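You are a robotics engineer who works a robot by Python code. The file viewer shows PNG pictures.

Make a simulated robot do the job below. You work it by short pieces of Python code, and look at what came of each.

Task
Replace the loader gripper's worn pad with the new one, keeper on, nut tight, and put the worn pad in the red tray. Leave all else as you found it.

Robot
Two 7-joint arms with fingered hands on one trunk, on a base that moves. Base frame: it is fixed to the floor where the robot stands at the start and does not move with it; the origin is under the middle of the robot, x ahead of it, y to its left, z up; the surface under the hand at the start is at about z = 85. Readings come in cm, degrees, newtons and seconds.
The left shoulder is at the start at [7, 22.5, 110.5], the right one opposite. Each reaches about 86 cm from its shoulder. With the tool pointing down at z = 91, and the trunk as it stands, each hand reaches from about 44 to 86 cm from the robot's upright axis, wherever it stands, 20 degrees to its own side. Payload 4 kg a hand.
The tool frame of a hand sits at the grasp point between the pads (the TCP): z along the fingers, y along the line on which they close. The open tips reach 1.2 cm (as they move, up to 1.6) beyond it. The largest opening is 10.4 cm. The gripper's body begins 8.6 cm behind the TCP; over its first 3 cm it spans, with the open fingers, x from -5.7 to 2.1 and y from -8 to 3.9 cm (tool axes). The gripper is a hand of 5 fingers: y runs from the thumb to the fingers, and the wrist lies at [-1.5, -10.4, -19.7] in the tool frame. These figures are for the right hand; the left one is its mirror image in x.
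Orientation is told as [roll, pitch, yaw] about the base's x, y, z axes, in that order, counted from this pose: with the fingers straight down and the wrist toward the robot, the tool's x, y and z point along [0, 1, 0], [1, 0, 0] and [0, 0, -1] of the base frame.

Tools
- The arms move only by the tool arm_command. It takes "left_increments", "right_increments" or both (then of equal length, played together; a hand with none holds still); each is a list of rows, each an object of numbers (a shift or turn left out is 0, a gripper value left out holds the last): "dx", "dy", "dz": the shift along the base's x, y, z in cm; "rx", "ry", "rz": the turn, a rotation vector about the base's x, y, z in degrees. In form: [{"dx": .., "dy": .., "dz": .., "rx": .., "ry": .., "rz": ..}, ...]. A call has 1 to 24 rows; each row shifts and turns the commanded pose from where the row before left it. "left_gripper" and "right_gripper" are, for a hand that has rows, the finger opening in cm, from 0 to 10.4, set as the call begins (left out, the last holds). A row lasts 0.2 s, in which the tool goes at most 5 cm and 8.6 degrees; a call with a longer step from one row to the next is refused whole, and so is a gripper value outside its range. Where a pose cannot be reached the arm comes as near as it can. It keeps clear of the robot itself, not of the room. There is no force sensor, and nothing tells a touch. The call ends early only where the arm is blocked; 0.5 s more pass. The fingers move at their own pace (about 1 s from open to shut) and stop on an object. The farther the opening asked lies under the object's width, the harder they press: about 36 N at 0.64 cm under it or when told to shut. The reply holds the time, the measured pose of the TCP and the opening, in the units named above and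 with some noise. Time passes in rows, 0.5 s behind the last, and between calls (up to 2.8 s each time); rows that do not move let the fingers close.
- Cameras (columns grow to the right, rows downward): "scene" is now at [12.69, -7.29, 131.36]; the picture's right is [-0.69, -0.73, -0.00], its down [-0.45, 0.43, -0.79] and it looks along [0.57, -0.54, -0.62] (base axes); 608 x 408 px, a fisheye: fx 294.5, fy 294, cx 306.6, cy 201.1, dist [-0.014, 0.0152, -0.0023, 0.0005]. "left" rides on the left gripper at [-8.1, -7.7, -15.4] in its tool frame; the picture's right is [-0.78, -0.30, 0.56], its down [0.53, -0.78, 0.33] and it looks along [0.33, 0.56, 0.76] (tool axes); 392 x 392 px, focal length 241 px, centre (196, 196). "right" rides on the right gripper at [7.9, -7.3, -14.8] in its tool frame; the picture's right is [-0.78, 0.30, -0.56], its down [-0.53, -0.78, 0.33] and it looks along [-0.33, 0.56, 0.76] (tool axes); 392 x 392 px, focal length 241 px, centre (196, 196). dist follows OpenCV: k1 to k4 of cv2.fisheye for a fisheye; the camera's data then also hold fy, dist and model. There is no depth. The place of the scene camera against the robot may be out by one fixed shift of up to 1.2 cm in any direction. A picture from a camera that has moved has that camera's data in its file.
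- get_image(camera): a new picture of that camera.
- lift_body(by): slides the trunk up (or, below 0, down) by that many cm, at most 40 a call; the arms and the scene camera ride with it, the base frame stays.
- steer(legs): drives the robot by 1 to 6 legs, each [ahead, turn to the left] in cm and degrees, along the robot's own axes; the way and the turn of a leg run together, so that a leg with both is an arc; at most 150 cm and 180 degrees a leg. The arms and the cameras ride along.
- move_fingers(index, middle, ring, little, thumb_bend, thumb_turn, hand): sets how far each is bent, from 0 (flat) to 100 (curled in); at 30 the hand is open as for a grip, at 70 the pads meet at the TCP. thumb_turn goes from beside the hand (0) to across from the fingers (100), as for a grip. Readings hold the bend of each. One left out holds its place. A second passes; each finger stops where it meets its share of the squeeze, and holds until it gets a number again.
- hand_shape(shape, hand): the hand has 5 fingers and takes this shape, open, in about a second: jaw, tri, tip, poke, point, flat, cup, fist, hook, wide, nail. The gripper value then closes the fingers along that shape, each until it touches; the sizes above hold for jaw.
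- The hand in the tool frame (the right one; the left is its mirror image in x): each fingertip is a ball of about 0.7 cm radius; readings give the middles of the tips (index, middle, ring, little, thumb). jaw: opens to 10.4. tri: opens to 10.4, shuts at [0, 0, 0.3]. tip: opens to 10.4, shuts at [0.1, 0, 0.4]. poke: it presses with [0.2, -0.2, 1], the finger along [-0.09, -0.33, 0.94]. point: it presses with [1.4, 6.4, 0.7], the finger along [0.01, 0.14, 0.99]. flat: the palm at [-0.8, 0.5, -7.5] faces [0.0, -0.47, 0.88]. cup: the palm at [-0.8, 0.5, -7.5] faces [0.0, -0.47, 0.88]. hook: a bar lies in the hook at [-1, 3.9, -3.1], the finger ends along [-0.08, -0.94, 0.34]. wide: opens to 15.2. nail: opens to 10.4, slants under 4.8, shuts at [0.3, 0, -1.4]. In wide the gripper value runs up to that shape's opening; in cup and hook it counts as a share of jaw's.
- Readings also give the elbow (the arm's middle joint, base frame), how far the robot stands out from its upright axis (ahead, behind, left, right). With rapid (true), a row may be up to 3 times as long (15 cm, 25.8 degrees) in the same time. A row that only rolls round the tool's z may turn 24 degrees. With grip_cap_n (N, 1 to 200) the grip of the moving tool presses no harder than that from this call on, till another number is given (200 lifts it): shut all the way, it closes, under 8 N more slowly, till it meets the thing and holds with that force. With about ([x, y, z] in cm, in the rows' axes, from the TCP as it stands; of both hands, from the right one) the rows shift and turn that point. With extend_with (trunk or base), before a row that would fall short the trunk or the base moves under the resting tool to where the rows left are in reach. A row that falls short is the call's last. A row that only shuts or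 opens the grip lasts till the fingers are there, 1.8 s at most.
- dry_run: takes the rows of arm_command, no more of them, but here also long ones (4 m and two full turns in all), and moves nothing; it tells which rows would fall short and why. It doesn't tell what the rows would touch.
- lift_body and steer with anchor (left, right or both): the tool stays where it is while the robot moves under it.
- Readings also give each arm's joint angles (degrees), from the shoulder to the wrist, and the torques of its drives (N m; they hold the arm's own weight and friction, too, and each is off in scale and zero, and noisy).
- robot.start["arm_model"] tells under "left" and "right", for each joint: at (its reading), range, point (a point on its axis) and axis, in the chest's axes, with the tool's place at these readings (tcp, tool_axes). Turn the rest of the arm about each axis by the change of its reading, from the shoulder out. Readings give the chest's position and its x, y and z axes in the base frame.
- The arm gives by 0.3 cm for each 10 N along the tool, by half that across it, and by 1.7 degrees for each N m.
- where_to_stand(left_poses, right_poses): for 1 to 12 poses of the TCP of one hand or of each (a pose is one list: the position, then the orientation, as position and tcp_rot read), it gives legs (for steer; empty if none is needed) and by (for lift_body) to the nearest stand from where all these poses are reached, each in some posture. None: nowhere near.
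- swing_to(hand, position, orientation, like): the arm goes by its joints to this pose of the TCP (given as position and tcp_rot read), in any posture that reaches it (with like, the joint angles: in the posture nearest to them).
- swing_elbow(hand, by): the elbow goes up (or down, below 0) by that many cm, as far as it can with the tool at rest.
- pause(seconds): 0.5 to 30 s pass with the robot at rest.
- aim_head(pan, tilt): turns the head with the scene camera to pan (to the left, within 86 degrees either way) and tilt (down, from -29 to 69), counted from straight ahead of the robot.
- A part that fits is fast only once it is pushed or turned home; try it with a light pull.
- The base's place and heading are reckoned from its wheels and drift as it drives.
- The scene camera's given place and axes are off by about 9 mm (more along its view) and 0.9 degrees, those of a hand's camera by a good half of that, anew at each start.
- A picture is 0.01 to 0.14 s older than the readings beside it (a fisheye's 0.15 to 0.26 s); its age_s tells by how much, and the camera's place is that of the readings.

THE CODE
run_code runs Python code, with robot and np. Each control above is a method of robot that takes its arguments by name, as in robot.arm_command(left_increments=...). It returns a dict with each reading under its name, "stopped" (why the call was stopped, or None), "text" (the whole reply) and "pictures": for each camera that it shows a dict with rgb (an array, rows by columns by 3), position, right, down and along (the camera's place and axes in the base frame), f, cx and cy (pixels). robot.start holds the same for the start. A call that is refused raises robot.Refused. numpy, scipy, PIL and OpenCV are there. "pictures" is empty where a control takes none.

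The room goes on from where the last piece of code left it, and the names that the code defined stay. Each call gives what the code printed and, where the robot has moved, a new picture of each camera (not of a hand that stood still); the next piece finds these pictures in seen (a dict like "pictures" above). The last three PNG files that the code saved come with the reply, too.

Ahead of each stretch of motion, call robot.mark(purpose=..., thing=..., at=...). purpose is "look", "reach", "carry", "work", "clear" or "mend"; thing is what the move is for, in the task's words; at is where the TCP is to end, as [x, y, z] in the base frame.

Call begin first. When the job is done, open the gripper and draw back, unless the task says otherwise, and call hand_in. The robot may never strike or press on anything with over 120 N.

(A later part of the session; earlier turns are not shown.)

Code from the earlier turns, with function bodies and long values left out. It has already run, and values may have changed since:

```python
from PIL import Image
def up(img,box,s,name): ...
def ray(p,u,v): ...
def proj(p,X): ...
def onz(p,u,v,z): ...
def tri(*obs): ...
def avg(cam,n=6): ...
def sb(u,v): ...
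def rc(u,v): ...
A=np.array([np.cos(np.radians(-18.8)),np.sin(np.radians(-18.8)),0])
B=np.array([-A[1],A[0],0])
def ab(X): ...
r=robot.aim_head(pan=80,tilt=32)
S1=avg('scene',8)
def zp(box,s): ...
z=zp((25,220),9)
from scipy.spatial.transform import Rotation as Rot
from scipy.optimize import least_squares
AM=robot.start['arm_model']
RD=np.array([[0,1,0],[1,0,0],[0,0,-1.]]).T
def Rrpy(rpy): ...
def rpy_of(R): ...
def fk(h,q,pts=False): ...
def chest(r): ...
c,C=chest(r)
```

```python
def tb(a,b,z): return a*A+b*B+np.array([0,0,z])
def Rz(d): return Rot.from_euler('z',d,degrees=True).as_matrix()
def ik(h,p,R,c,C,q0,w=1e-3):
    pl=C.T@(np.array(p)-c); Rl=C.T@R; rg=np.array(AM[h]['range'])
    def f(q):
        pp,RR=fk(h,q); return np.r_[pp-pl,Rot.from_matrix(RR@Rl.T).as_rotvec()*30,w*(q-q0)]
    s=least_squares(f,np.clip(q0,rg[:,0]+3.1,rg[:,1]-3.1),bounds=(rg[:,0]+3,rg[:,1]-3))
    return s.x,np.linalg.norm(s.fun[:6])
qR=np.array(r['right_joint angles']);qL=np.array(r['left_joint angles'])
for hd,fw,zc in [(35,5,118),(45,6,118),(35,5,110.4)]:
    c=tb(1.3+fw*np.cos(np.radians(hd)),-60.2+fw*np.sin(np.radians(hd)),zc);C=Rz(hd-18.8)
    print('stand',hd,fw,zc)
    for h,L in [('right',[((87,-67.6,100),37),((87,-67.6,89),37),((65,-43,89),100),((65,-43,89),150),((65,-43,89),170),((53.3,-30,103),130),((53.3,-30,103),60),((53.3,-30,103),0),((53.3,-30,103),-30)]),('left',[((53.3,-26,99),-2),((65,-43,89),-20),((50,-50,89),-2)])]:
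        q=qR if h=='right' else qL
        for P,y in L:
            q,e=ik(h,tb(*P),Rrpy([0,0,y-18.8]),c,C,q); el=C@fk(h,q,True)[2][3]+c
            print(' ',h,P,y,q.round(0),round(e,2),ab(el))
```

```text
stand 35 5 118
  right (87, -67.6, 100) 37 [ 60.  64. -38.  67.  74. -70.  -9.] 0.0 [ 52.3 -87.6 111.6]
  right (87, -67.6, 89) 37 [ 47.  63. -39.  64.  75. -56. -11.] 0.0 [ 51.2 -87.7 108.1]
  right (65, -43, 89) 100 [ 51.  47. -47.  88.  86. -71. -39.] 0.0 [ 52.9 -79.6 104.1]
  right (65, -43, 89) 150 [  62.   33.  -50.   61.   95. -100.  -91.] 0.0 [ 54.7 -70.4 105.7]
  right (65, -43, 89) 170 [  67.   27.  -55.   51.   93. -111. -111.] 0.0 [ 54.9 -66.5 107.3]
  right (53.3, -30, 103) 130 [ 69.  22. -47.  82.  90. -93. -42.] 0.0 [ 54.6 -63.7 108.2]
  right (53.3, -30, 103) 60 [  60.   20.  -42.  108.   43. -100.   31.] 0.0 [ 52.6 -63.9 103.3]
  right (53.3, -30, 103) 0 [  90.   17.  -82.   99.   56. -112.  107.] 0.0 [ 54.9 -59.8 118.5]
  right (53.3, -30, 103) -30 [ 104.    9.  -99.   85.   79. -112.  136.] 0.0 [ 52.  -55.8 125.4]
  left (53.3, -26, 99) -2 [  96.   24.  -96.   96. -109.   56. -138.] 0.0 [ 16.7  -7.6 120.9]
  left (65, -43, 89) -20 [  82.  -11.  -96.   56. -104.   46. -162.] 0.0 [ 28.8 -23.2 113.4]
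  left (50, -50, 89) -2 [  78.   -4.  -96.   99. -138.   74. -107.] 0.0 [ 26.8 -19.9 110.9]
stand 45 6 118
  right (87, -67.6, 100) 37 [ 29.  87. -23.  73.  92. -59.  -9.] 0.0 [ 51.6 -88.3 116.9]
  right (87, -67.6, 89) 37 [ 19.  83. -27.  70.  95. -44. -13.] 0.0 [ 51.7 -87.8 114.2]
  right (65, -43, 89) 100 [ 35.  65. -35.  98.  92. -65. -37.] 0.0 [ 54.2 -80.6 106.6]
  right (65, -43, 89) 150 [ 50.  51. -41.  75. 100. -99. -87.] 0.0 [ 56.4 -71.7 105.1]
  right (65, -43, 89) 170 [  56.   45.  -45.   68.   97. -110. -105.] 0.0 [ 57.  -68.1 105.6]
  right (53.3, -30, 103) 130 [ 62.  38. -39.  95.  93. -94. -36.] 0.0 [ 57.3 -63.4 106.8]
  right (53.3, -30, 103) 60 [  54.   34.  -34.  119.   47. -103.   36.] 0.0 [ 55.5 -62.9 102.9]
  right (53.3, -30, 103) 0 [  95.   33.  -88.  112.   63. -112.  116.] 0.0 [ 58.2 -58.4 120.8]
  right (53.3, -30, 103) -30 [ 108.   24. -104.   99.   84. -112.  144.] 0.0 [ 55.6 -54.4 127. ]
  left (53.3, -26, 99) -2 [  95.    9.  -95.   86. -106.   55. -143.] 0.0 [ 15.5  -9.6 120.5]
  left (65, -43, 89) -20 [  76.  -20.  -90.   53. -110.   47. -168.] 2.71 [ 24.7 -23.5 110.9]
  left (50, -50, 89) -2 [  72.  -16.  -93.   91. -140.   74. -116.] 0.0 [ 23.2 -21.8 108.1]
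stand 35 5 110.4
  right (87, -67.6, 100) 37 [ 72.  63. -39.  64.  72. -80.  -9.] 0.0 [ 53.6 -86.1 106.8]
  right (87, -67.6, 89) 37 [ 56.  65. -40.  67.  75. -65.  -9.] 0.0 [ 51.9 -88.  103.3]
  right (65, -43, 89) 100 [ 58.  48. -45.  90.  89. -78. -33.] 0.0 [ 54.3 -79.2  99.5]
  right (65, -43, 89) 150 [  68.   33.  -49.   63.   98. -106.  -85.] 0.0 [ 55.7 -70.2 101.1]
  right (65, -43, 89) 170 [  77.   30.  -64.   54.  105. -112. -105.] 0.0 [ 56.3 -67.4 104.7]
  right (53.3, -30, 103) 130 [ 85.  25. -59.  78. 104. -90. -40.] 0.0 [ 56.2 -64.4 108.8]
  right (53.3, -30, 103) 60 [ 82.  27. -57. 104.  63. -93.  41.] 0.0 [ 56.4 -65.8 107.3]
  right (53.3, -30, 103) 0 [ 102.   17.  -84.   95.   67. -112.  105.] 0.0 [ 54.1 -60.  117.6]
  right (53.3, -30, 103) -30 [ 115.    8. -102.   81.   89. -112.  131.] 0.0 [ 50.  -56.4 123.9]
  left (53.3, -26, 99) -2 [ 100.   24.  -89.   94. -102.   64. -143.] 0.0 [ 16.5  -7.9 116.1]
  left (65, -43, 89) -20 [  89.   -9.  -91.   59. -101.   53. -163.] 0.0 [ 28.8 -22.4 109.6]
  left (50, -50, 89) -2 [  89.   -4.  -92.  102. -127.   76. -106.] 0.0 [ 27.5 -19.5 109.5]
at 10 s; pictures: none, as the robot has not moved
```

```python
robot.mark(purpose='reach',thing='new pad',at=tb(87,-67.6,100).round(1).tolist())
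r=robot.steer(legs=[[0,116],[5,0]]); print(r['stopped'])
r=robot.aim_head(pan=-6,tilt=36); print(r['text'])
```

```text
None
t: 18.8
left_position: [37.6, -55.98, 117.36]
left_tcp_rot: [0.0, 0.1, 10.8]
left_gripper_width: 10.38
left_shape: jaw
left_bend: [30.0, 30.0, 30.0, 30.0, 30.0, 97.0]
left_fingertips: [[-0.55, 5.81, 0.29], [1.07, 5.91, 0.37], [2.75, 6.04, -0.03], [4.37, 5.7, -1.88], [0.0, -5.94, 0.2]]
left_joint angles: [124.3, 2.7, -83.5, 79.7, -93.8, 95.8, -103.3]
left_joint torques: [14.13, 3.5, 6.06, -2.4, -0.72, -0.25, 0.1]
left_elbow: [16.11, -28.44, 128.95]
right_position: [29.0, -91.25, 117.8]
right_tcp_rot: [-0.1, 0.0, 10.8]
right_gripper_width: 10.38
right_shape: jaw
right_bend: [30.0, 30.0, 30.0, 30.0, 30.0, 97.0]
right_fingertips: [[0.61, 5.83, 0.3], [-1.06, 5.94, 0.38], [-2.76, 5.82, 0.02], [-4.31, 5.73, -1.94], [-0.02, -6.04, 0.2]]
right_joint angles: [41.1, 122.7, -7.3, 113.4, 119.8, -75.7, 16.2]
right_joint torques: [2.07, 9.0, 4.96, -4.23, -0.29, 0.81, -0.03]
right_elbow: [-6.78, -106.21, 125.51]
trunk travel left (down, up): [-60.0, 34.0]
robot x, y, heading: [-13.44, -56.33, 11.2]
stands out: [57.7, 27.0, 30.8, 58.0]
chest position: [-13.26, -56.55, 110.43]
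chest axes: [[0.9821, 0.1882, -0.0001], [-0.1882, 0.9821, 0.0002], [0.0001, -0.0002, 1.0]]
head pan, tilt: [-6.0, 35.9]
at 19 s; pictures: scene, right, left
```

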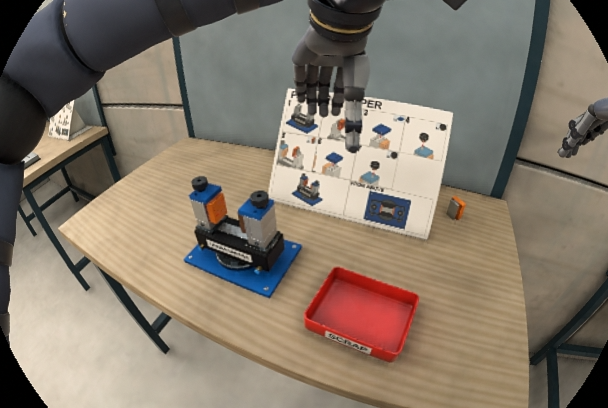

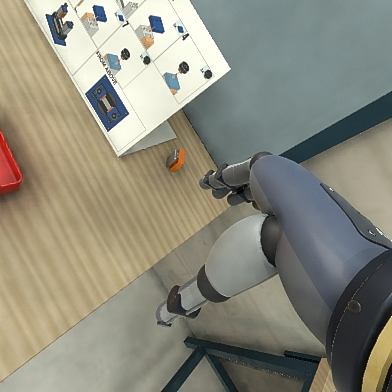

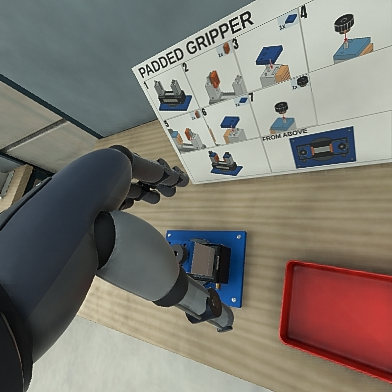

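```python
import pickle
def snap(cam,n=6):
    L=[];ps=[];Rs=[];tp=[];tr=[]
    for i in range(n):
        r=robot.get_image(camera=cam); p=r['pictures'][cam]; L.append(p['rgb'].astype(float))
        ps.append(p['position']);Rs.append(np.array([p['right'],p['down'],p['along']]).T)
        if cam!='scene' and cam+'_position' in r: tp.append(r[cam+'_position']);tr.append(Rrpy(r[cam+'_tcp_rot']))
    p=dict(p); p['f32']=np.mean(L,0); p['rgb']=np.clip(p['f32']+.5,0,255).astype(np.uint8); p['cam']=cam
    p['position']=np.mean(ps,0); M=Rot.from_matrix(np.array(Rs)).mean().as_matrix(); p['right'],p['down'],p['along']=M.T
    p['sd']=np.std(ps,0)
    if tp: p['tp']=np.mean(tp,0);p['tR']=Rot.from_matrix(np.array(tr)).mean().as_matrix()
    return p
r1=robot.get_image(camera='right'); print(r1.keys()); print(r1['text'])
IM={}
for n,cam in (('S2','scene'),('R2','right'),('L2','left')):
    IM[n]=snap(cam,8); print(n,IM[n]['position'],IM[n]['sd'],IM[n].get('tp'))
def show(n,box,s,name,pts=None,grid=True,gam=1.0,segs=None):
    from PIL import ImageDraw
    p=IM[n] if isinstance(n,str) else n
    x0,y0,x1,y1=box; src=p['rgb']
    if gam!=1: src=(255*(p.get('f32',src)/255.)**gam).astype(np.uint8)
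    im=Image.fromarray(src).crop(box).resize(((x1-x0)*s,(y1-y0)*s),Image.BICUBIC); d=ImageDraw.Draw(im)
    T=lambda u,v:((u-x0+.5)*s-.5,(v-y0+.5)*s-.5)
    if grid:
        st=10 if s>=6 else 20
        for u in range((x0//st+1)*st,x1,st): X,_=T(u,0); d.line([(X,0),(X,8)],fill='yellow'); d.text((X+2,8),str(u),fill='yellow')
        for v in range((y0//st+1)*st,y1,st): _,Y=T(0,v); d.line([(0,Y),(8,Y)],fill='yellow'); d.text((10,Y-5),str(v),fill='yellow')
    for q in (pts or []):
        X,Y=T(*q); d.ellipse([X-3,Y-3,X+3,Y+3],outline='lime')
    for sg in (segs or []):
        d.line([T(*q) for q in sg],fill='lime',width=1)
    im.save(name); return im
show('R2',(105,110,215,190),10,'a.png');show('S2',(410,170,490,245),12,'b.png');show('L2',(150,215,260,320),10,'c.png',gam=.7)
```

```text
dict_keys(['stopped', 'text', 'taken', 'pictures'])
taken
S2 [  2.36 -54.71 131.79] [0.00000000e+00 7.10542736e-15 0.00000000e+00] None
R2 [ 20.42 -84.91 132.51] [0.00000000e+00 1.42108547e-14 0.00000000e+00] None
L2 [ 31.46 -65.45 132.91] [3.55271368e-15 0.00000000e+00 0.00000000e+00] None
at 19 s; pictures: a.png, b.png, c.png
```

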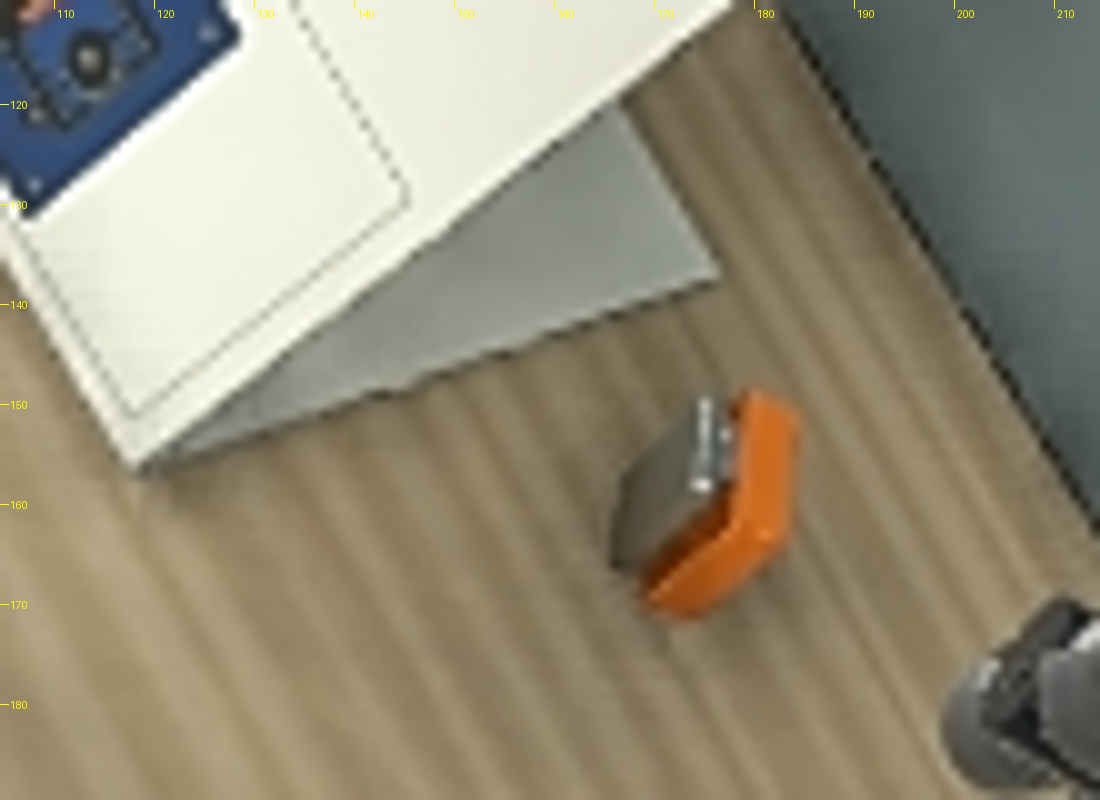

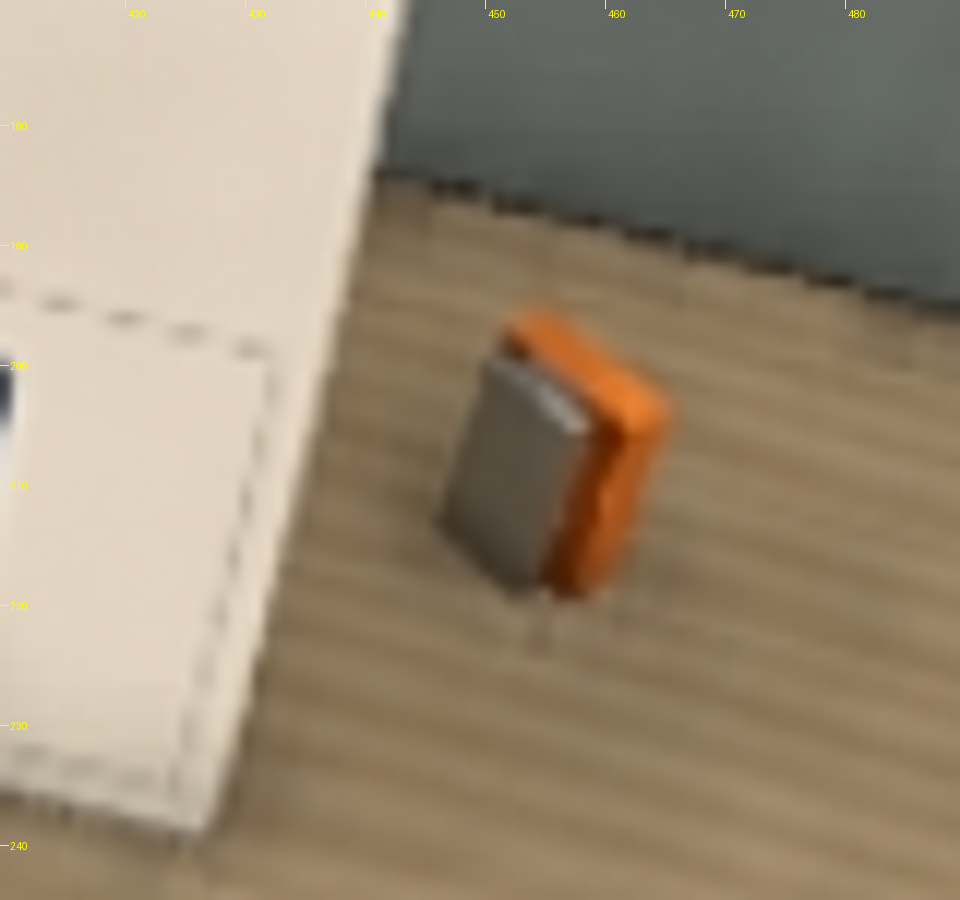

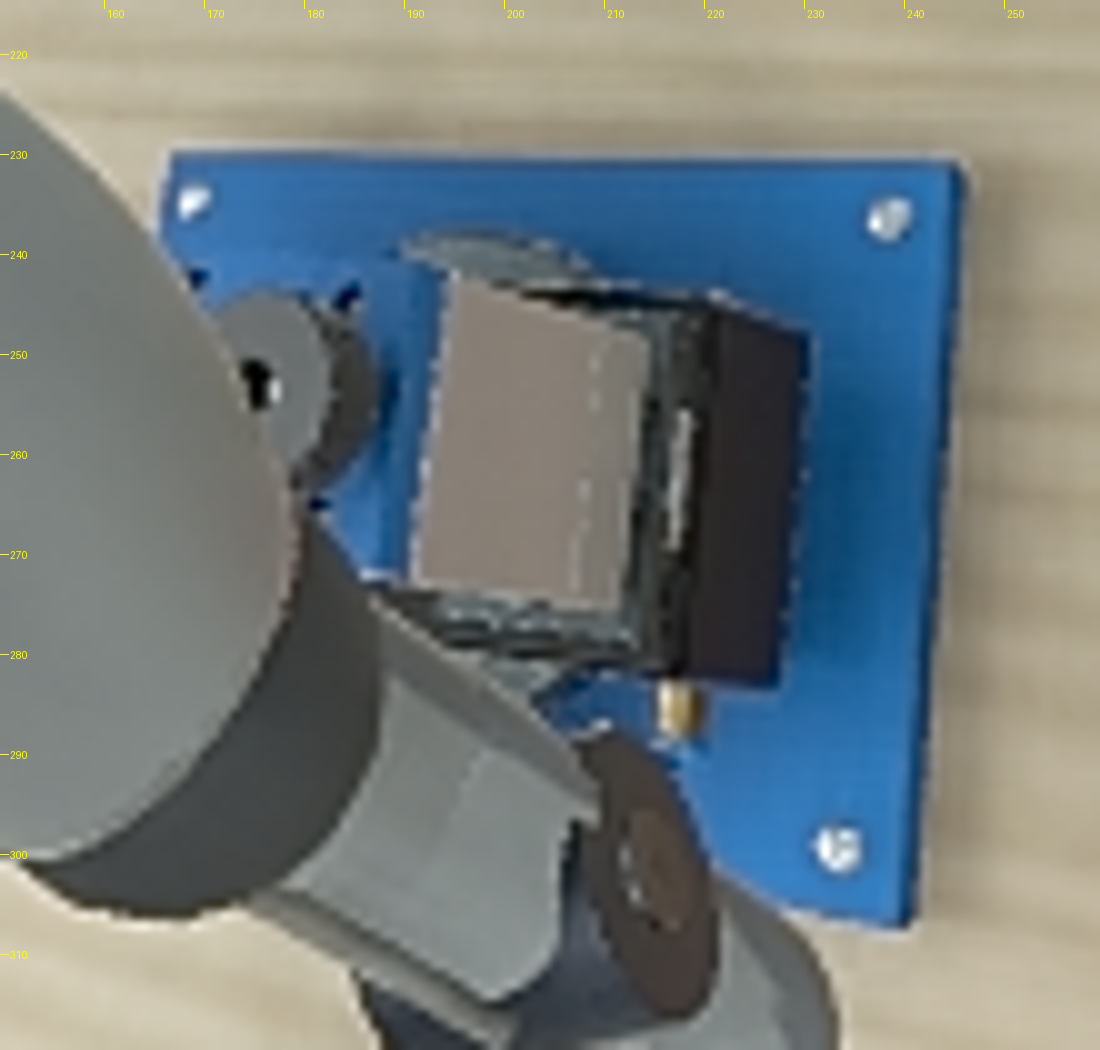

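```python
show('L2',(125,0,392,190),5,'a.png',grid=False)
S,R_,L_=IM['S2'],IM['R2'],IM['L2']
for n,o in [('board BR',[(S,426.6,238.5),(R_,118.3,156)]),('board TR',[(S,453,112),(R_,230.5,69)]),('pad top near',[(S,463,204),(R_,180.7,163.3)]),('pad top far',[(S,453.2,196.5),(R_,181.5,150)]),('nut',[(S,259,195),(L_,175.3,253)]),('screwFR',[(S,266.5,288.5),(L_,233.4,299.4)])]:
    X,e=tri(*o);print(n,X,ab(X),e)
for uv in [(178,163),(183.3,163.8),(184.3,151),(179,148.5)]: print(ab(onz(R_,*uv,90)))
for uv in [(168.7,169.8),(174,171.3),(165.5,166)]: print(ab(onz(R_,*uv,85)))
print(ab(onz(R_,118.3,156,85)),ab(onz(R_,176.5,137.3,85.3)))
print({k:v for k,v in R_.items() if k not in('rgb','f32')})
```

```text
board BR [ 50.63 -78.71  87.1 ] [ 73.3 -58.2  87.1] [0.57, 0.57]
board TR [ 63.62 -83.21 112.53] [ 87.  -58.3 112.5] [1.43, 1.43]
pad top near [ 57.45 -89.25  92.22] [ 83.1 -66.   92.2] [0.93, 0.93]
pad top far [ 60.58 -87.48  92.19] [ 85.5 -63.3  92.2] [0.9, 0.9]
nut [ 42.36 -43.27 103.43] [ 54.  -27.3 103.4] [0.08, 0.08]
screwFR [ 35.55 -44.    86.9 ] [ 47.8 -30.2  86.9] [0.34, 0.34]
[ 83.5 -66.   90. ]
[ 84.8 -66.7  90. ]
[ 87.3 -64.   90. ]
[ 86.2 -62.9  90. ]
[ 84.1 -65.6  85. ]
[ 85.3 -66.5  85. ]
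[ 83.8 -64.4  85. ]
[ 74. -58.  85.] [ 92.  -58.6  85.3]
{'position': array([ 20.42, -84.91, 132.51]), 'right': array([ 0.43679353, -0.70642762,  0.55693036]), 'down': array([-0.66266383, -0.67137137, -0.33186915]), 'along': array([ 0.60834863, -0.2240993 , -0.76137471]), 'f': 241.1, 'cx': 196.0, 'cy': 196.0, 'age_s': 0.091, 'cam': 'right', 'sd': array([0.00000000e+00, 1.42108547e-14, 0.00000000e+00])}
at 19 s; pictures: a.png
```

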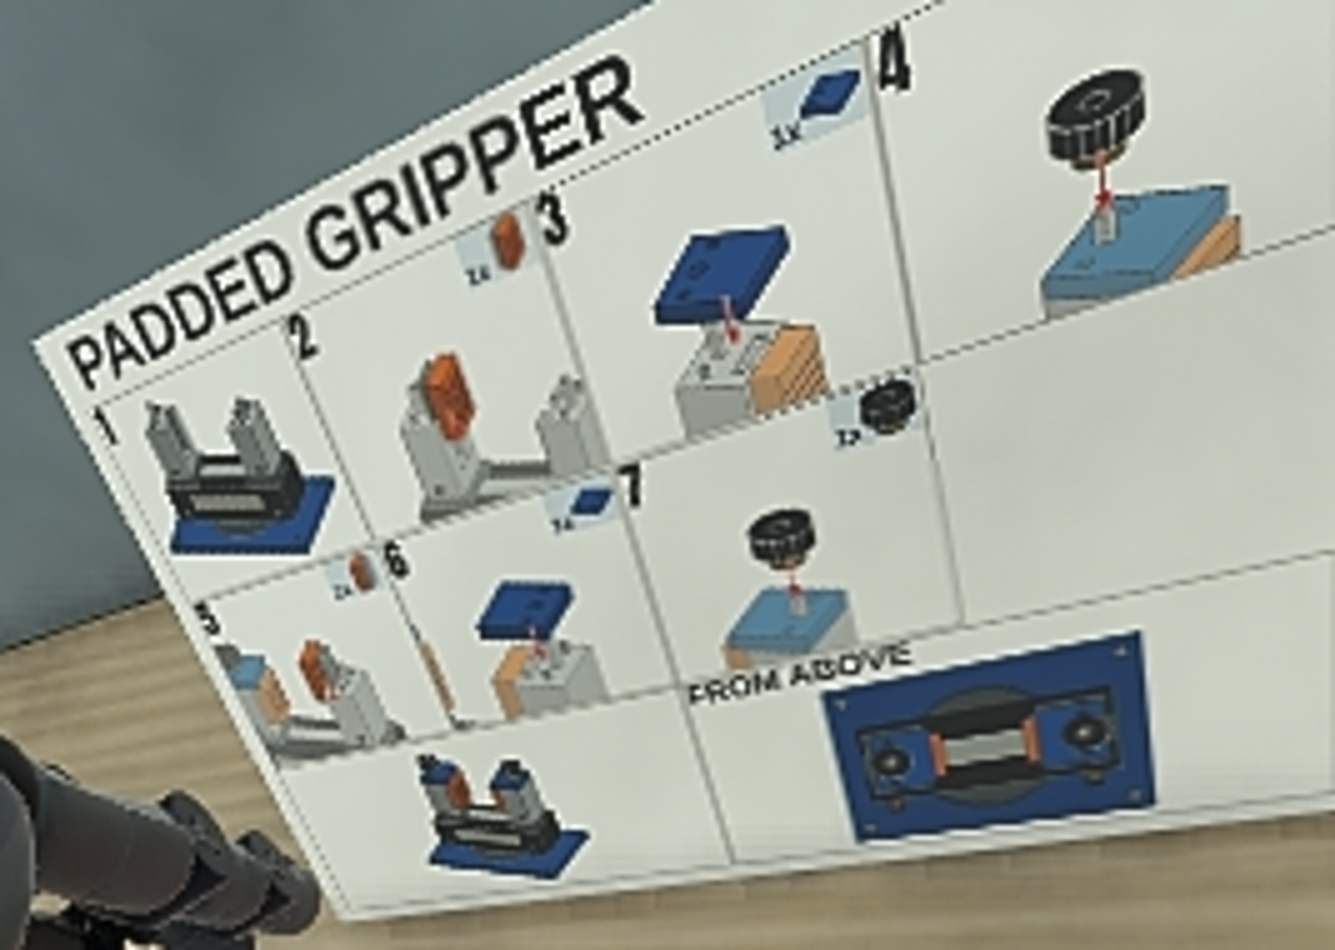

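```python
CMD={h:[np.array(r[h+'_position'],float),Rrpy([0,0,10.8])] for h in('left','right')}
LOG=[]
def rows_to(h,wps,vmax=4.0,wmax=8.0,start=None):
    p0,R0=start or CMD[h]; rows=[]
    for w in wps:
        p1=np.array(w[0],float) if w[0] is not None else p0; R1=w[1] if w[1] is not None else R0
        rv=Rot.from_matrix(R1@R0.T).as_rotvec(degrees=True); d=p1-p0
        n=w[2] if len(w)>2 else max(1,int(np.ceil(max(np.linalg.norm(d)/vmax,np.linalg.norm(rv)/wmax))))
        for i in range(n): rows.append(dict(zip(('dx','dy','dz','rx','ry','rz'),[round(float(x),4) for x in np.r_[d,rv]/n])))
        p0,R0=p1,R1
    return rows,[p0,R0]
def rep(r,h):
    p=np.array(r[h+'_position']); e=Rot.from_matrix(Rrpy(r[h+'_tcp_rot'])@CMD[h][1].T).as_rotvec(degrees=True)
    print(h,'t',r['t'],'stop',r['stopped'],'pos',p,'err',(p-CMD[h][0]).round(2),'rot',r[h+'_tcp_rot'],'rerr',e.round(1),'w',r[h+'_gripper_width'],'\n   q',r[h+'_joint angles'],'tq',r[h+'_joint torques'],'elb',r[h+'_elbow'],'chest z',r['chest position'][2])
def go(h,wps,grip=None,vmax=4.0,wmax=8.0,quiet=False,**kw):
    global r
    rows,end=rows_to(h,wps,vmax,wmax)
    for i in range(0,len(rows),24):
        a={h+'_increments':rows[i:i+24]}
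        if grip is not None and i==0: a[h+'_gripper']=grip
        r=robot.arm_command(**a,**kw); LOG.append({k:v for k,v in r.items() if k!='pictures'})
        if r['stopped']: print('STOPPED',r['text']); CMD[h]=[np.array(r[h+'_position']),Rrpy(r[h+'_tcp_rot'])]; return r
    CMD[h]=end
    if not quiet: rep(r,h)
    return r
def dry(h,wps,**kw):
    rows,end=rows_to(h,[(w[0],w[1],2) for w in wps]); print(robot.dry_run(**{h+'_increments':rows})['text'])
def Y(t): return Rrpy([0,0,t-18.8])
dry('right',[(tb(78,-69,104),Y(48)),(tb(83.5,-67,98),Y(48)),(tb(85.5,-64.9,89),Y(48))])
robot.mark(purpose='reach',thing='new pad',at=tb(85.5,-64.9,89).round(1).tolist())
r=robot.hand_shape(shape='tip',hand='right'); print(r['right_bend'],r['right_fingertips'],r['right_gripper_width'])
go('right',[(tb(78,-69,104),Y(48))],grip=7.0); print(r['right_bend'],r['right_fingertips'])
IM['R3']=snap('right')
```

```text
every row is in reach
right fingertips at the last pose, as now bent (base frame): [[64.8, -85.7, 88.7], [65.7, -87.1, 88.6], [66.5, -88.6, 89.0], [67.1, -90.0, 90.9], [54.9, -91.9, 88.8]]
[31.0, 90.0, 93.0, 91.0, 33.0, 97.0] [[0.0, 5.76, 0.18], [-0.93, -0.4, -4.13], [-2.47, -0.76, -5.24], [-3.59, -0.91, -5.31], [-0.02, -6.04, 0.2]] 9.75
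right t 22.0 stop None pos [ 51.46 -90.61 104.06] err [-0.14 -0.15  0.06] rot [-0.1, 0.1, 29.1] rerr [-0.1  0.  -0.1] w 7.24 
   q [-29.0, 119.6, 24.9, 81.5, 126.9, -51.3, -17.8] tq [12.48, 11.08, 5.86, -3.25, 0.02, 0.83, 0.02] elb [12.77, -103.19, 124.61] chest z 110.57
[42.0, 93.0, 95.0, 96.0, 42.0, 100.0] [[-0.05, 4.2, 0.42], [-0.86, -0.32, -4.75], [-2.47, -0.77, -5.49], [-3.62, -0.78, -6.19], [0.1, -4.3, 0.29]]
at 22 s; pictures: scene, right
```

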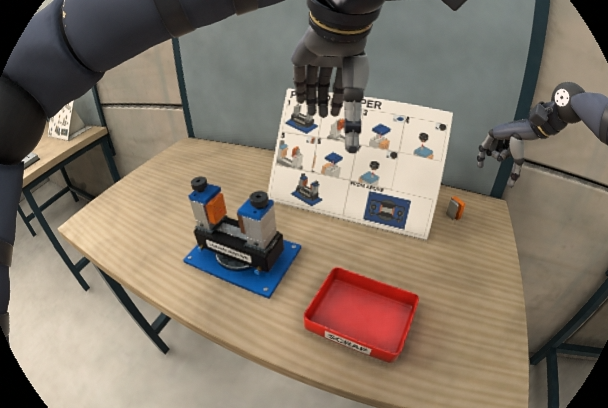

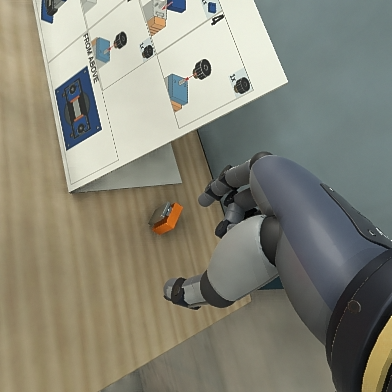

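```python
show('R3',(135,170,225,250),12,'a.png',gam=.8);show('R3',(30,0,300,210),5,'b.png');show('R2',(20,0,250,180),6,'c.png')
```

```text
at 22 s; pictures: a.png, b.png, c.png
```

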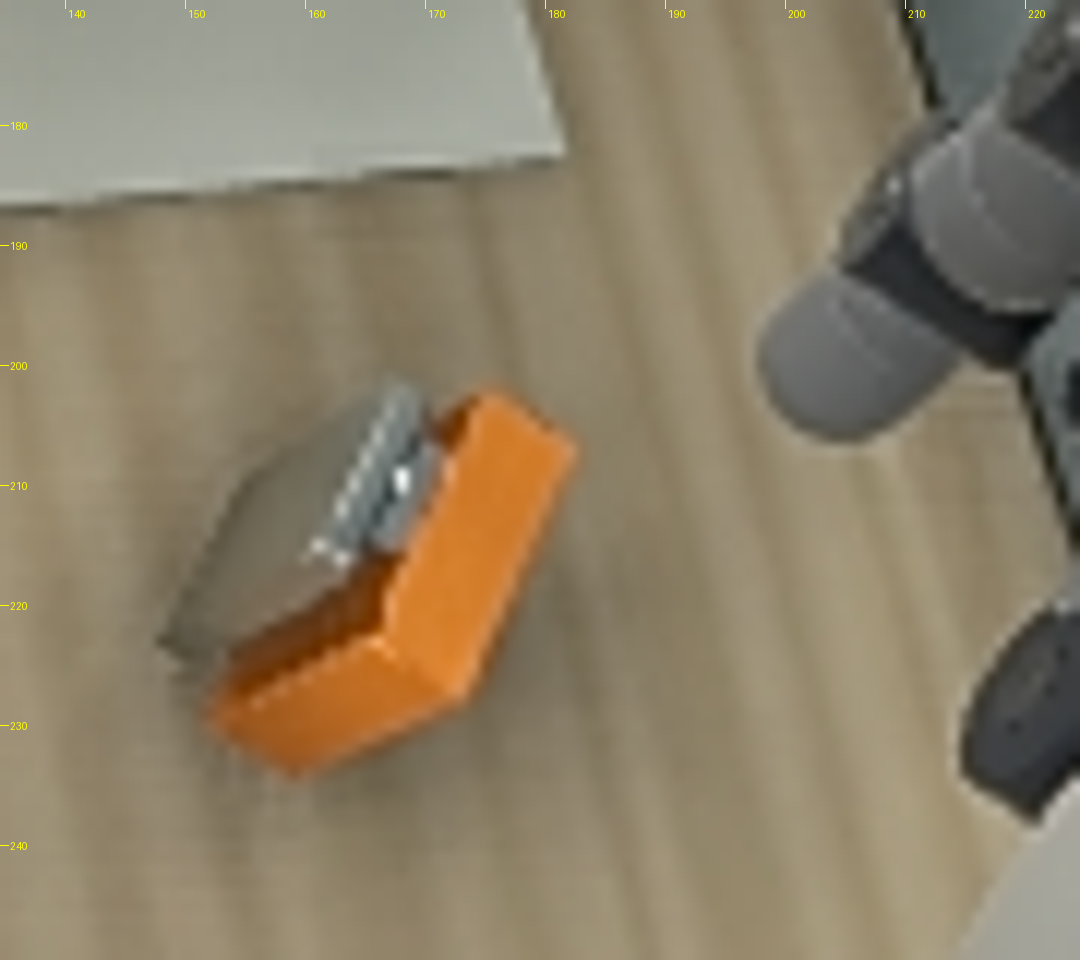

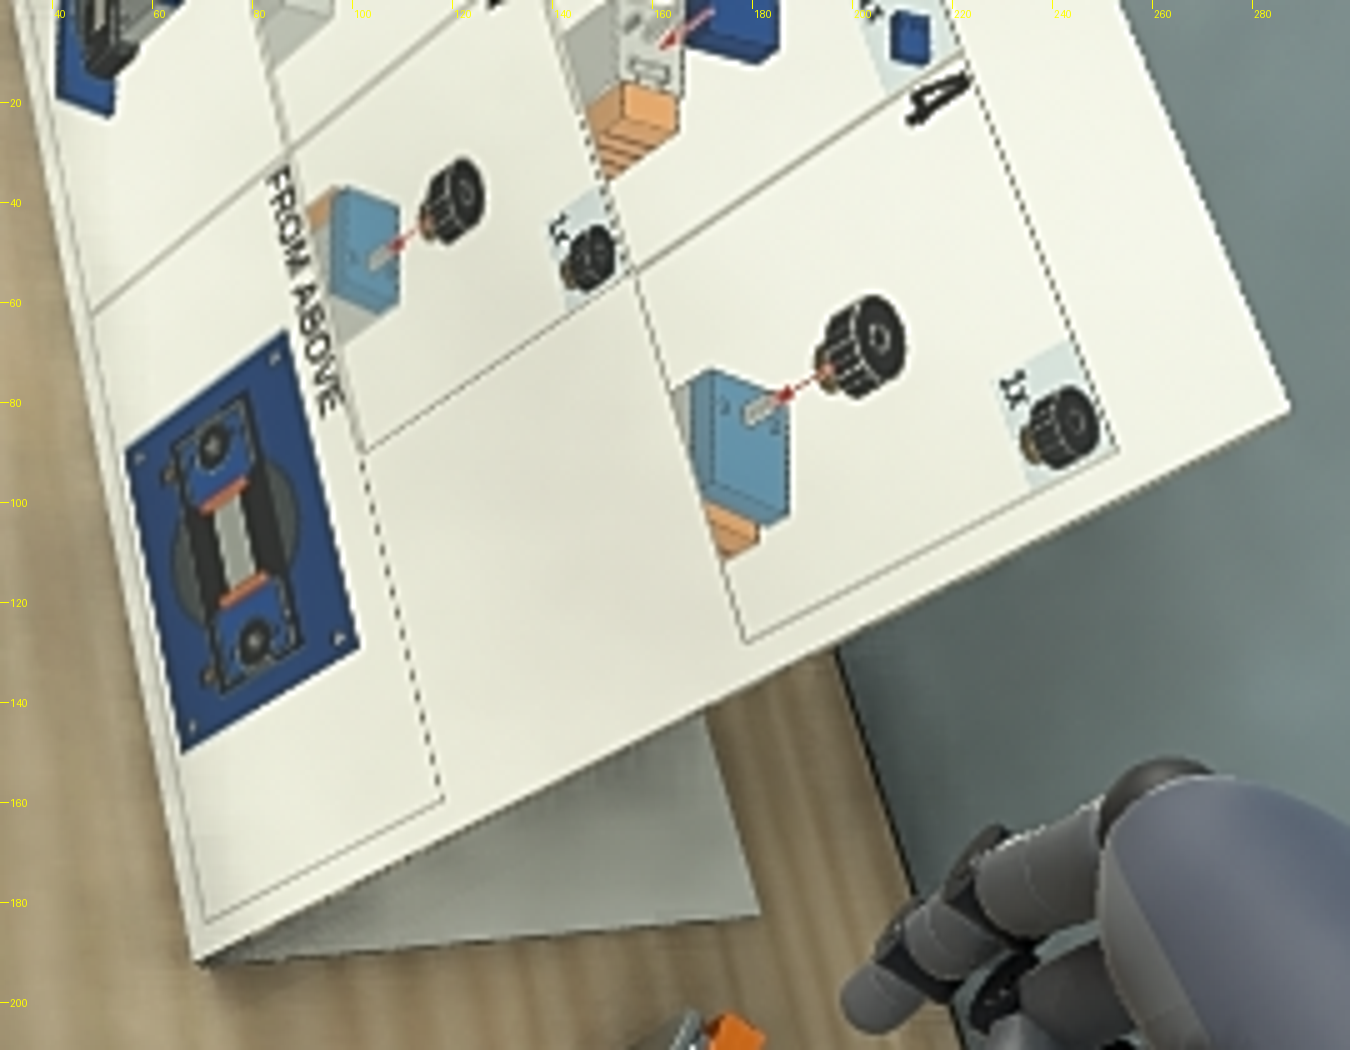

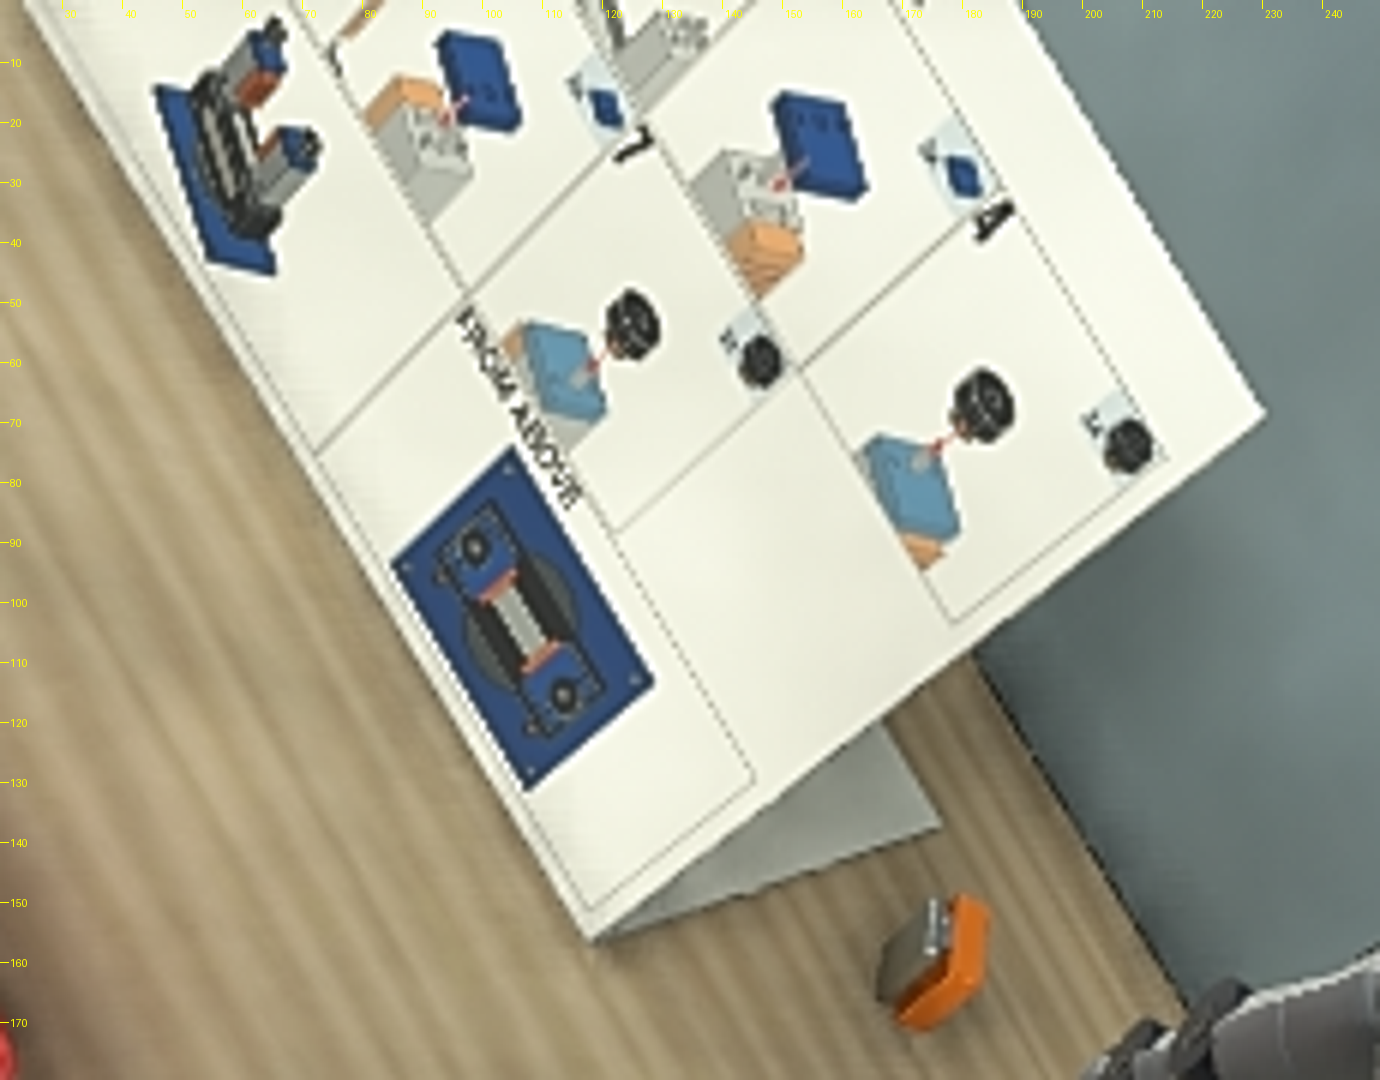

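```python
MS={'left':[],'right':[]}
def camR(p):
    M=np.array([p['right'],p['down'],p['along']],float).T; U,_,V=np.linalg.svd(M); return U@V
def addmount(h,rr,p):
    R=Rrpy(rr[h+'_tcp_rot']); MS[h].append((R.T@(np.array(p['position'])-rr[h+'_position']),R.T@camR(p)))
for h in MS: addmount(h,robot.start,robot.start['pictures'][h])
addmount('right',r,r['pictures']['right']); addmount('left',r,IM['L2'])
def mount(h): return np.mean([m[0] for m in MS[h]],0),Rot.from_matrix(np.array([m[1] for m in MS[h]])).mean().as_matrix()
print([m[0].round(2) for m in MS['right']],[m[0].round(2) for m in MS['left']])
def toolof(p):
    t,M=mount(p['cam']); R=camR(p)@M.T; return np.array(p['position'])-R@t,R
CAL={c:np.zeros(6) for c in('scene','left','right')}
def cor(p,cal=None):
    x=(cal or CAL)[p['cam']]; M=camR(p); q=dict(p); q['position']=np.array(p['position'])+M@x[:3]
    M=M@Rot.from_rotvec(x[3:],degrees=True).as_matrix(); q['right'],q['down'],q['along']=M.T; return q
def C_(n): return cor(IM[n])
tp,tR=toolof(IM['R3'])
print(proj(IM['R3'],tp+tR@np.array([-.05,4.2,.42])),proj(IM['R3'],tp+tR@np.array([.1,-4.3,.29])))
show('R3',(155,265,225,320),14,'a.png',pts=[proj(IM['R3'],tp+tR@np.array([.1,-4.3,.29]))])
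show('S2',(265,80,460,245),7,'b.png');show('L2',(240,0,392,190),6,'c.png')
```

```text
Traceback (most recent call last):
  File "code13", line 8, in <module>
    addmount('right',r,r['pictures']['right']); addmount('left',r,IM['L2'])
                       ~~~~~~~~~~~~~^^^^^^^^^
KeyError: 'right'
at 22 s; pictures: none, as the robot has not moved
```

```python
print(r['pictures'].keys())
addmount('right',r,IM['R3']); addmount('left',r,IM['L2'])
def mount(h): return np.mean([m[0] for m in MS[h]],0),Rot.from_matrix(np.array([m[1] for m in MS[h]])).mean().as_matrix()
print([m[0].round(2) for m in MS['right']],[m[0].round(2) for m in MS['left']])
def toolof(p):
    t,M=mount(p['cam']); R=camR(p)@M.T; return np.array(p['position'])-R@t,R
CAL={c:np.zeros(6) for c in('scene','left','right')}
def cor(p,cal=None):
    x=(cal or CAL)[p['cam']]; M=camR(p); q=dict(p); q['position']=np.array(p['position'])+M@x[:3]
    M=M@Rot.from_rotvec(x[3:],degrees=True).as_matrix(); q['right'],q['down'],q['along']=M.T; return q
def C_(n): return cor(IM[n])
tp,tR=toolof(IM['R3'])
print(proj(IM['R3'],tp+tR@np.array([-.05,4.2,.42])),proj(IM['R3'],tp+tR@np.array([.1,-4.3,.29])))
show('R3',(155,265,225,320),14,'a.png',pts=[proj(IM['R3'],tp+tR@np.array([.1,-4.3,.29]))])
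show('S2',(265,80,460,245),7,'b.png');show('L2',(240,0,392,190),6,'c.png')
```

```text
dict_keys([])
[array([  7.94,  -7.33, -14.78]), array([  7.99,  -7.16, -14.81])] [array([ -8.23,  -7.84, -15.6 ]), array([ -8.27,  -7.64, -15.41])]
[209.15621218 201.37404414] [174.03059851 302.22790939]
at 22 s; pictures: a.png, b.png, c.png
```

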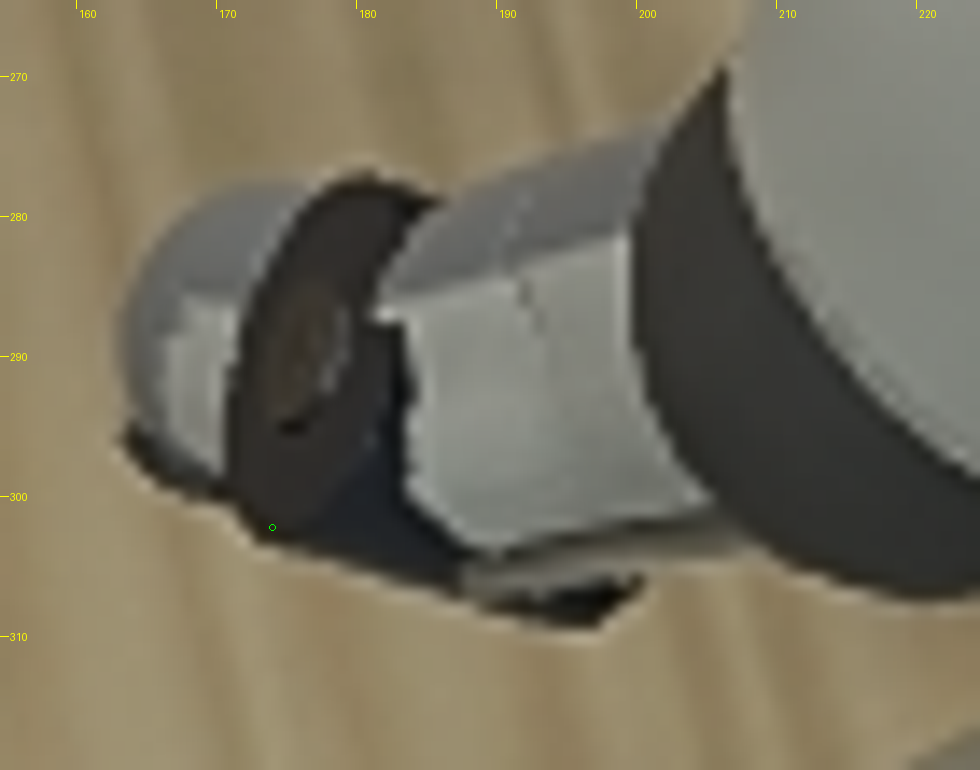

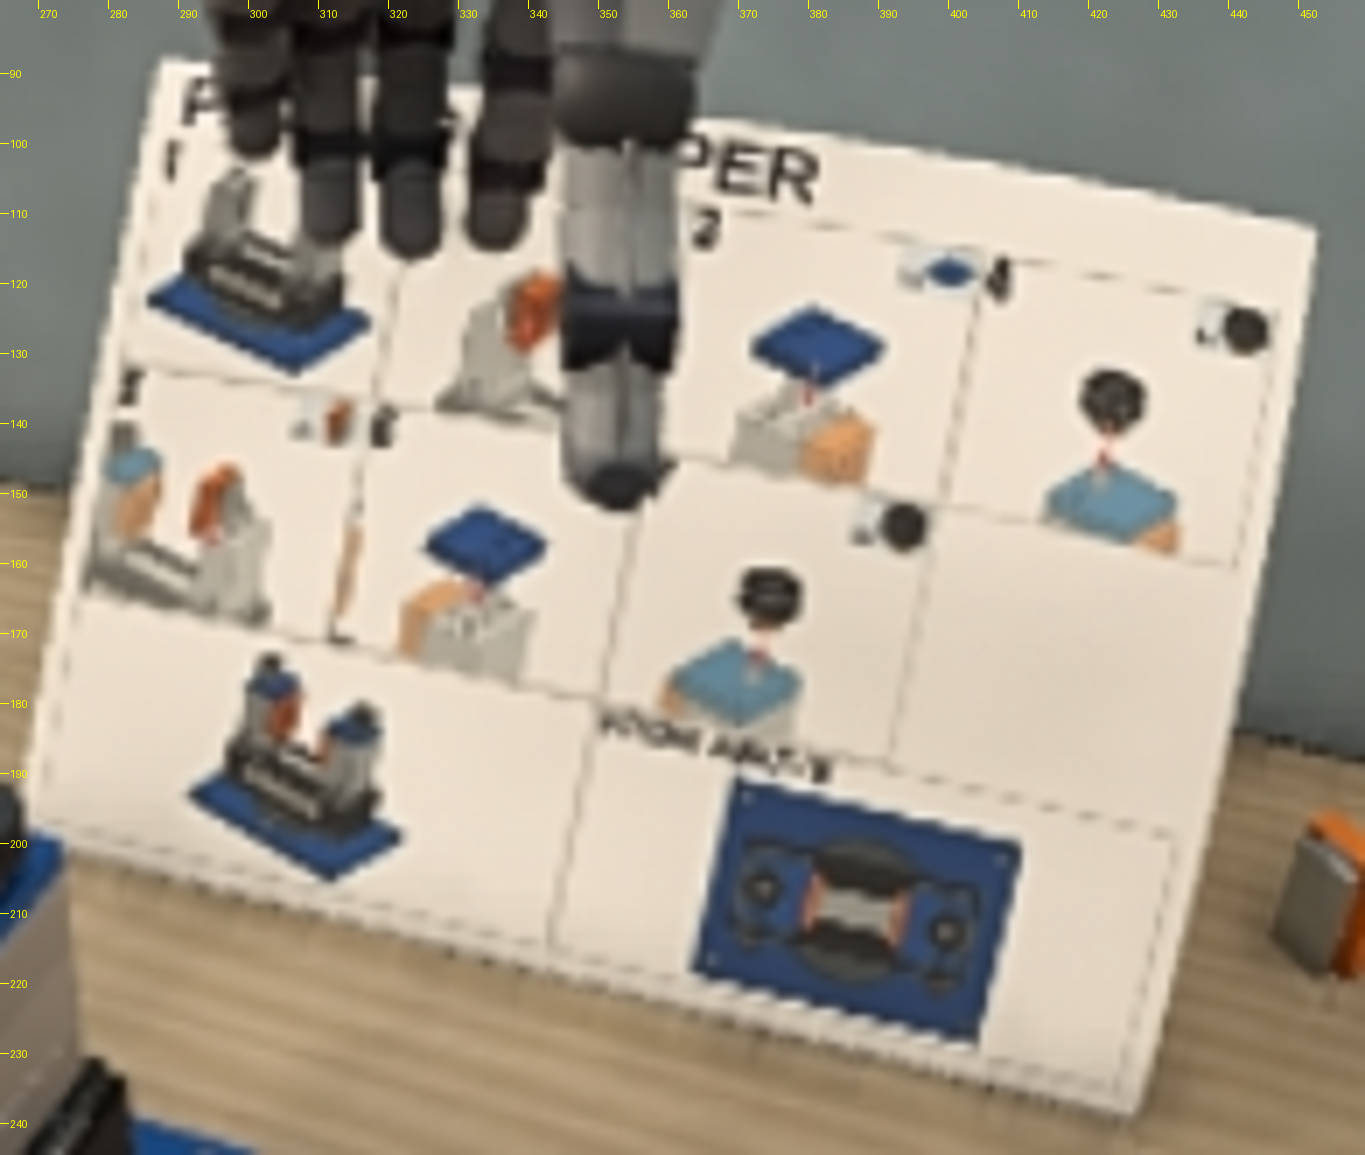

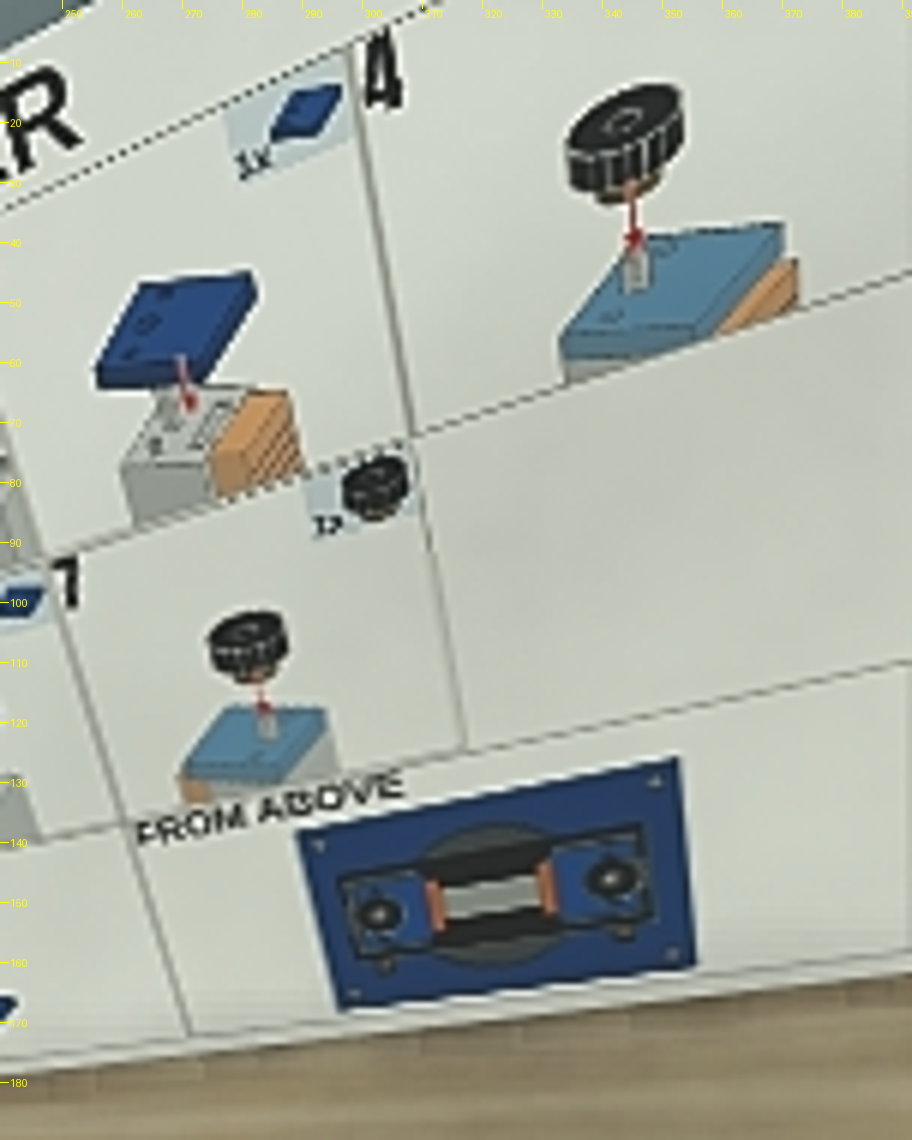

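```python
def tips(n,T):
    tp,tR=toolof(IM[n]); return [proj(IM[n],tp+tR@np.array(t)) for t in T]
a=tips('R2',robot.start['right_fingertips']);b=tips('L2',robot.start['left_fingertips']);print(np.round(a,1),np.round(b,1))
show('R2',(140,140,290,345),6,'a.png',pts=a);show('L2',(110,135,260,345),6,'b.png',pts=b)
show('R3',(140,140,290,345),6,'c.png',pts=tips('R3',r['right_fingertips']))
```

```text
[[209.2 182.4]
 [222.9 192. ]
 [238.8 201.7]
 [266.8 204.8]
 [166.5 332. ]] [[183.3 183.3]
 [170.6 192.2]
 [154.6 199.2]
 [128.7 205. ]
 [223.9 322.3]]
at 22 s; pictures: a.png, b.png, c.png
```

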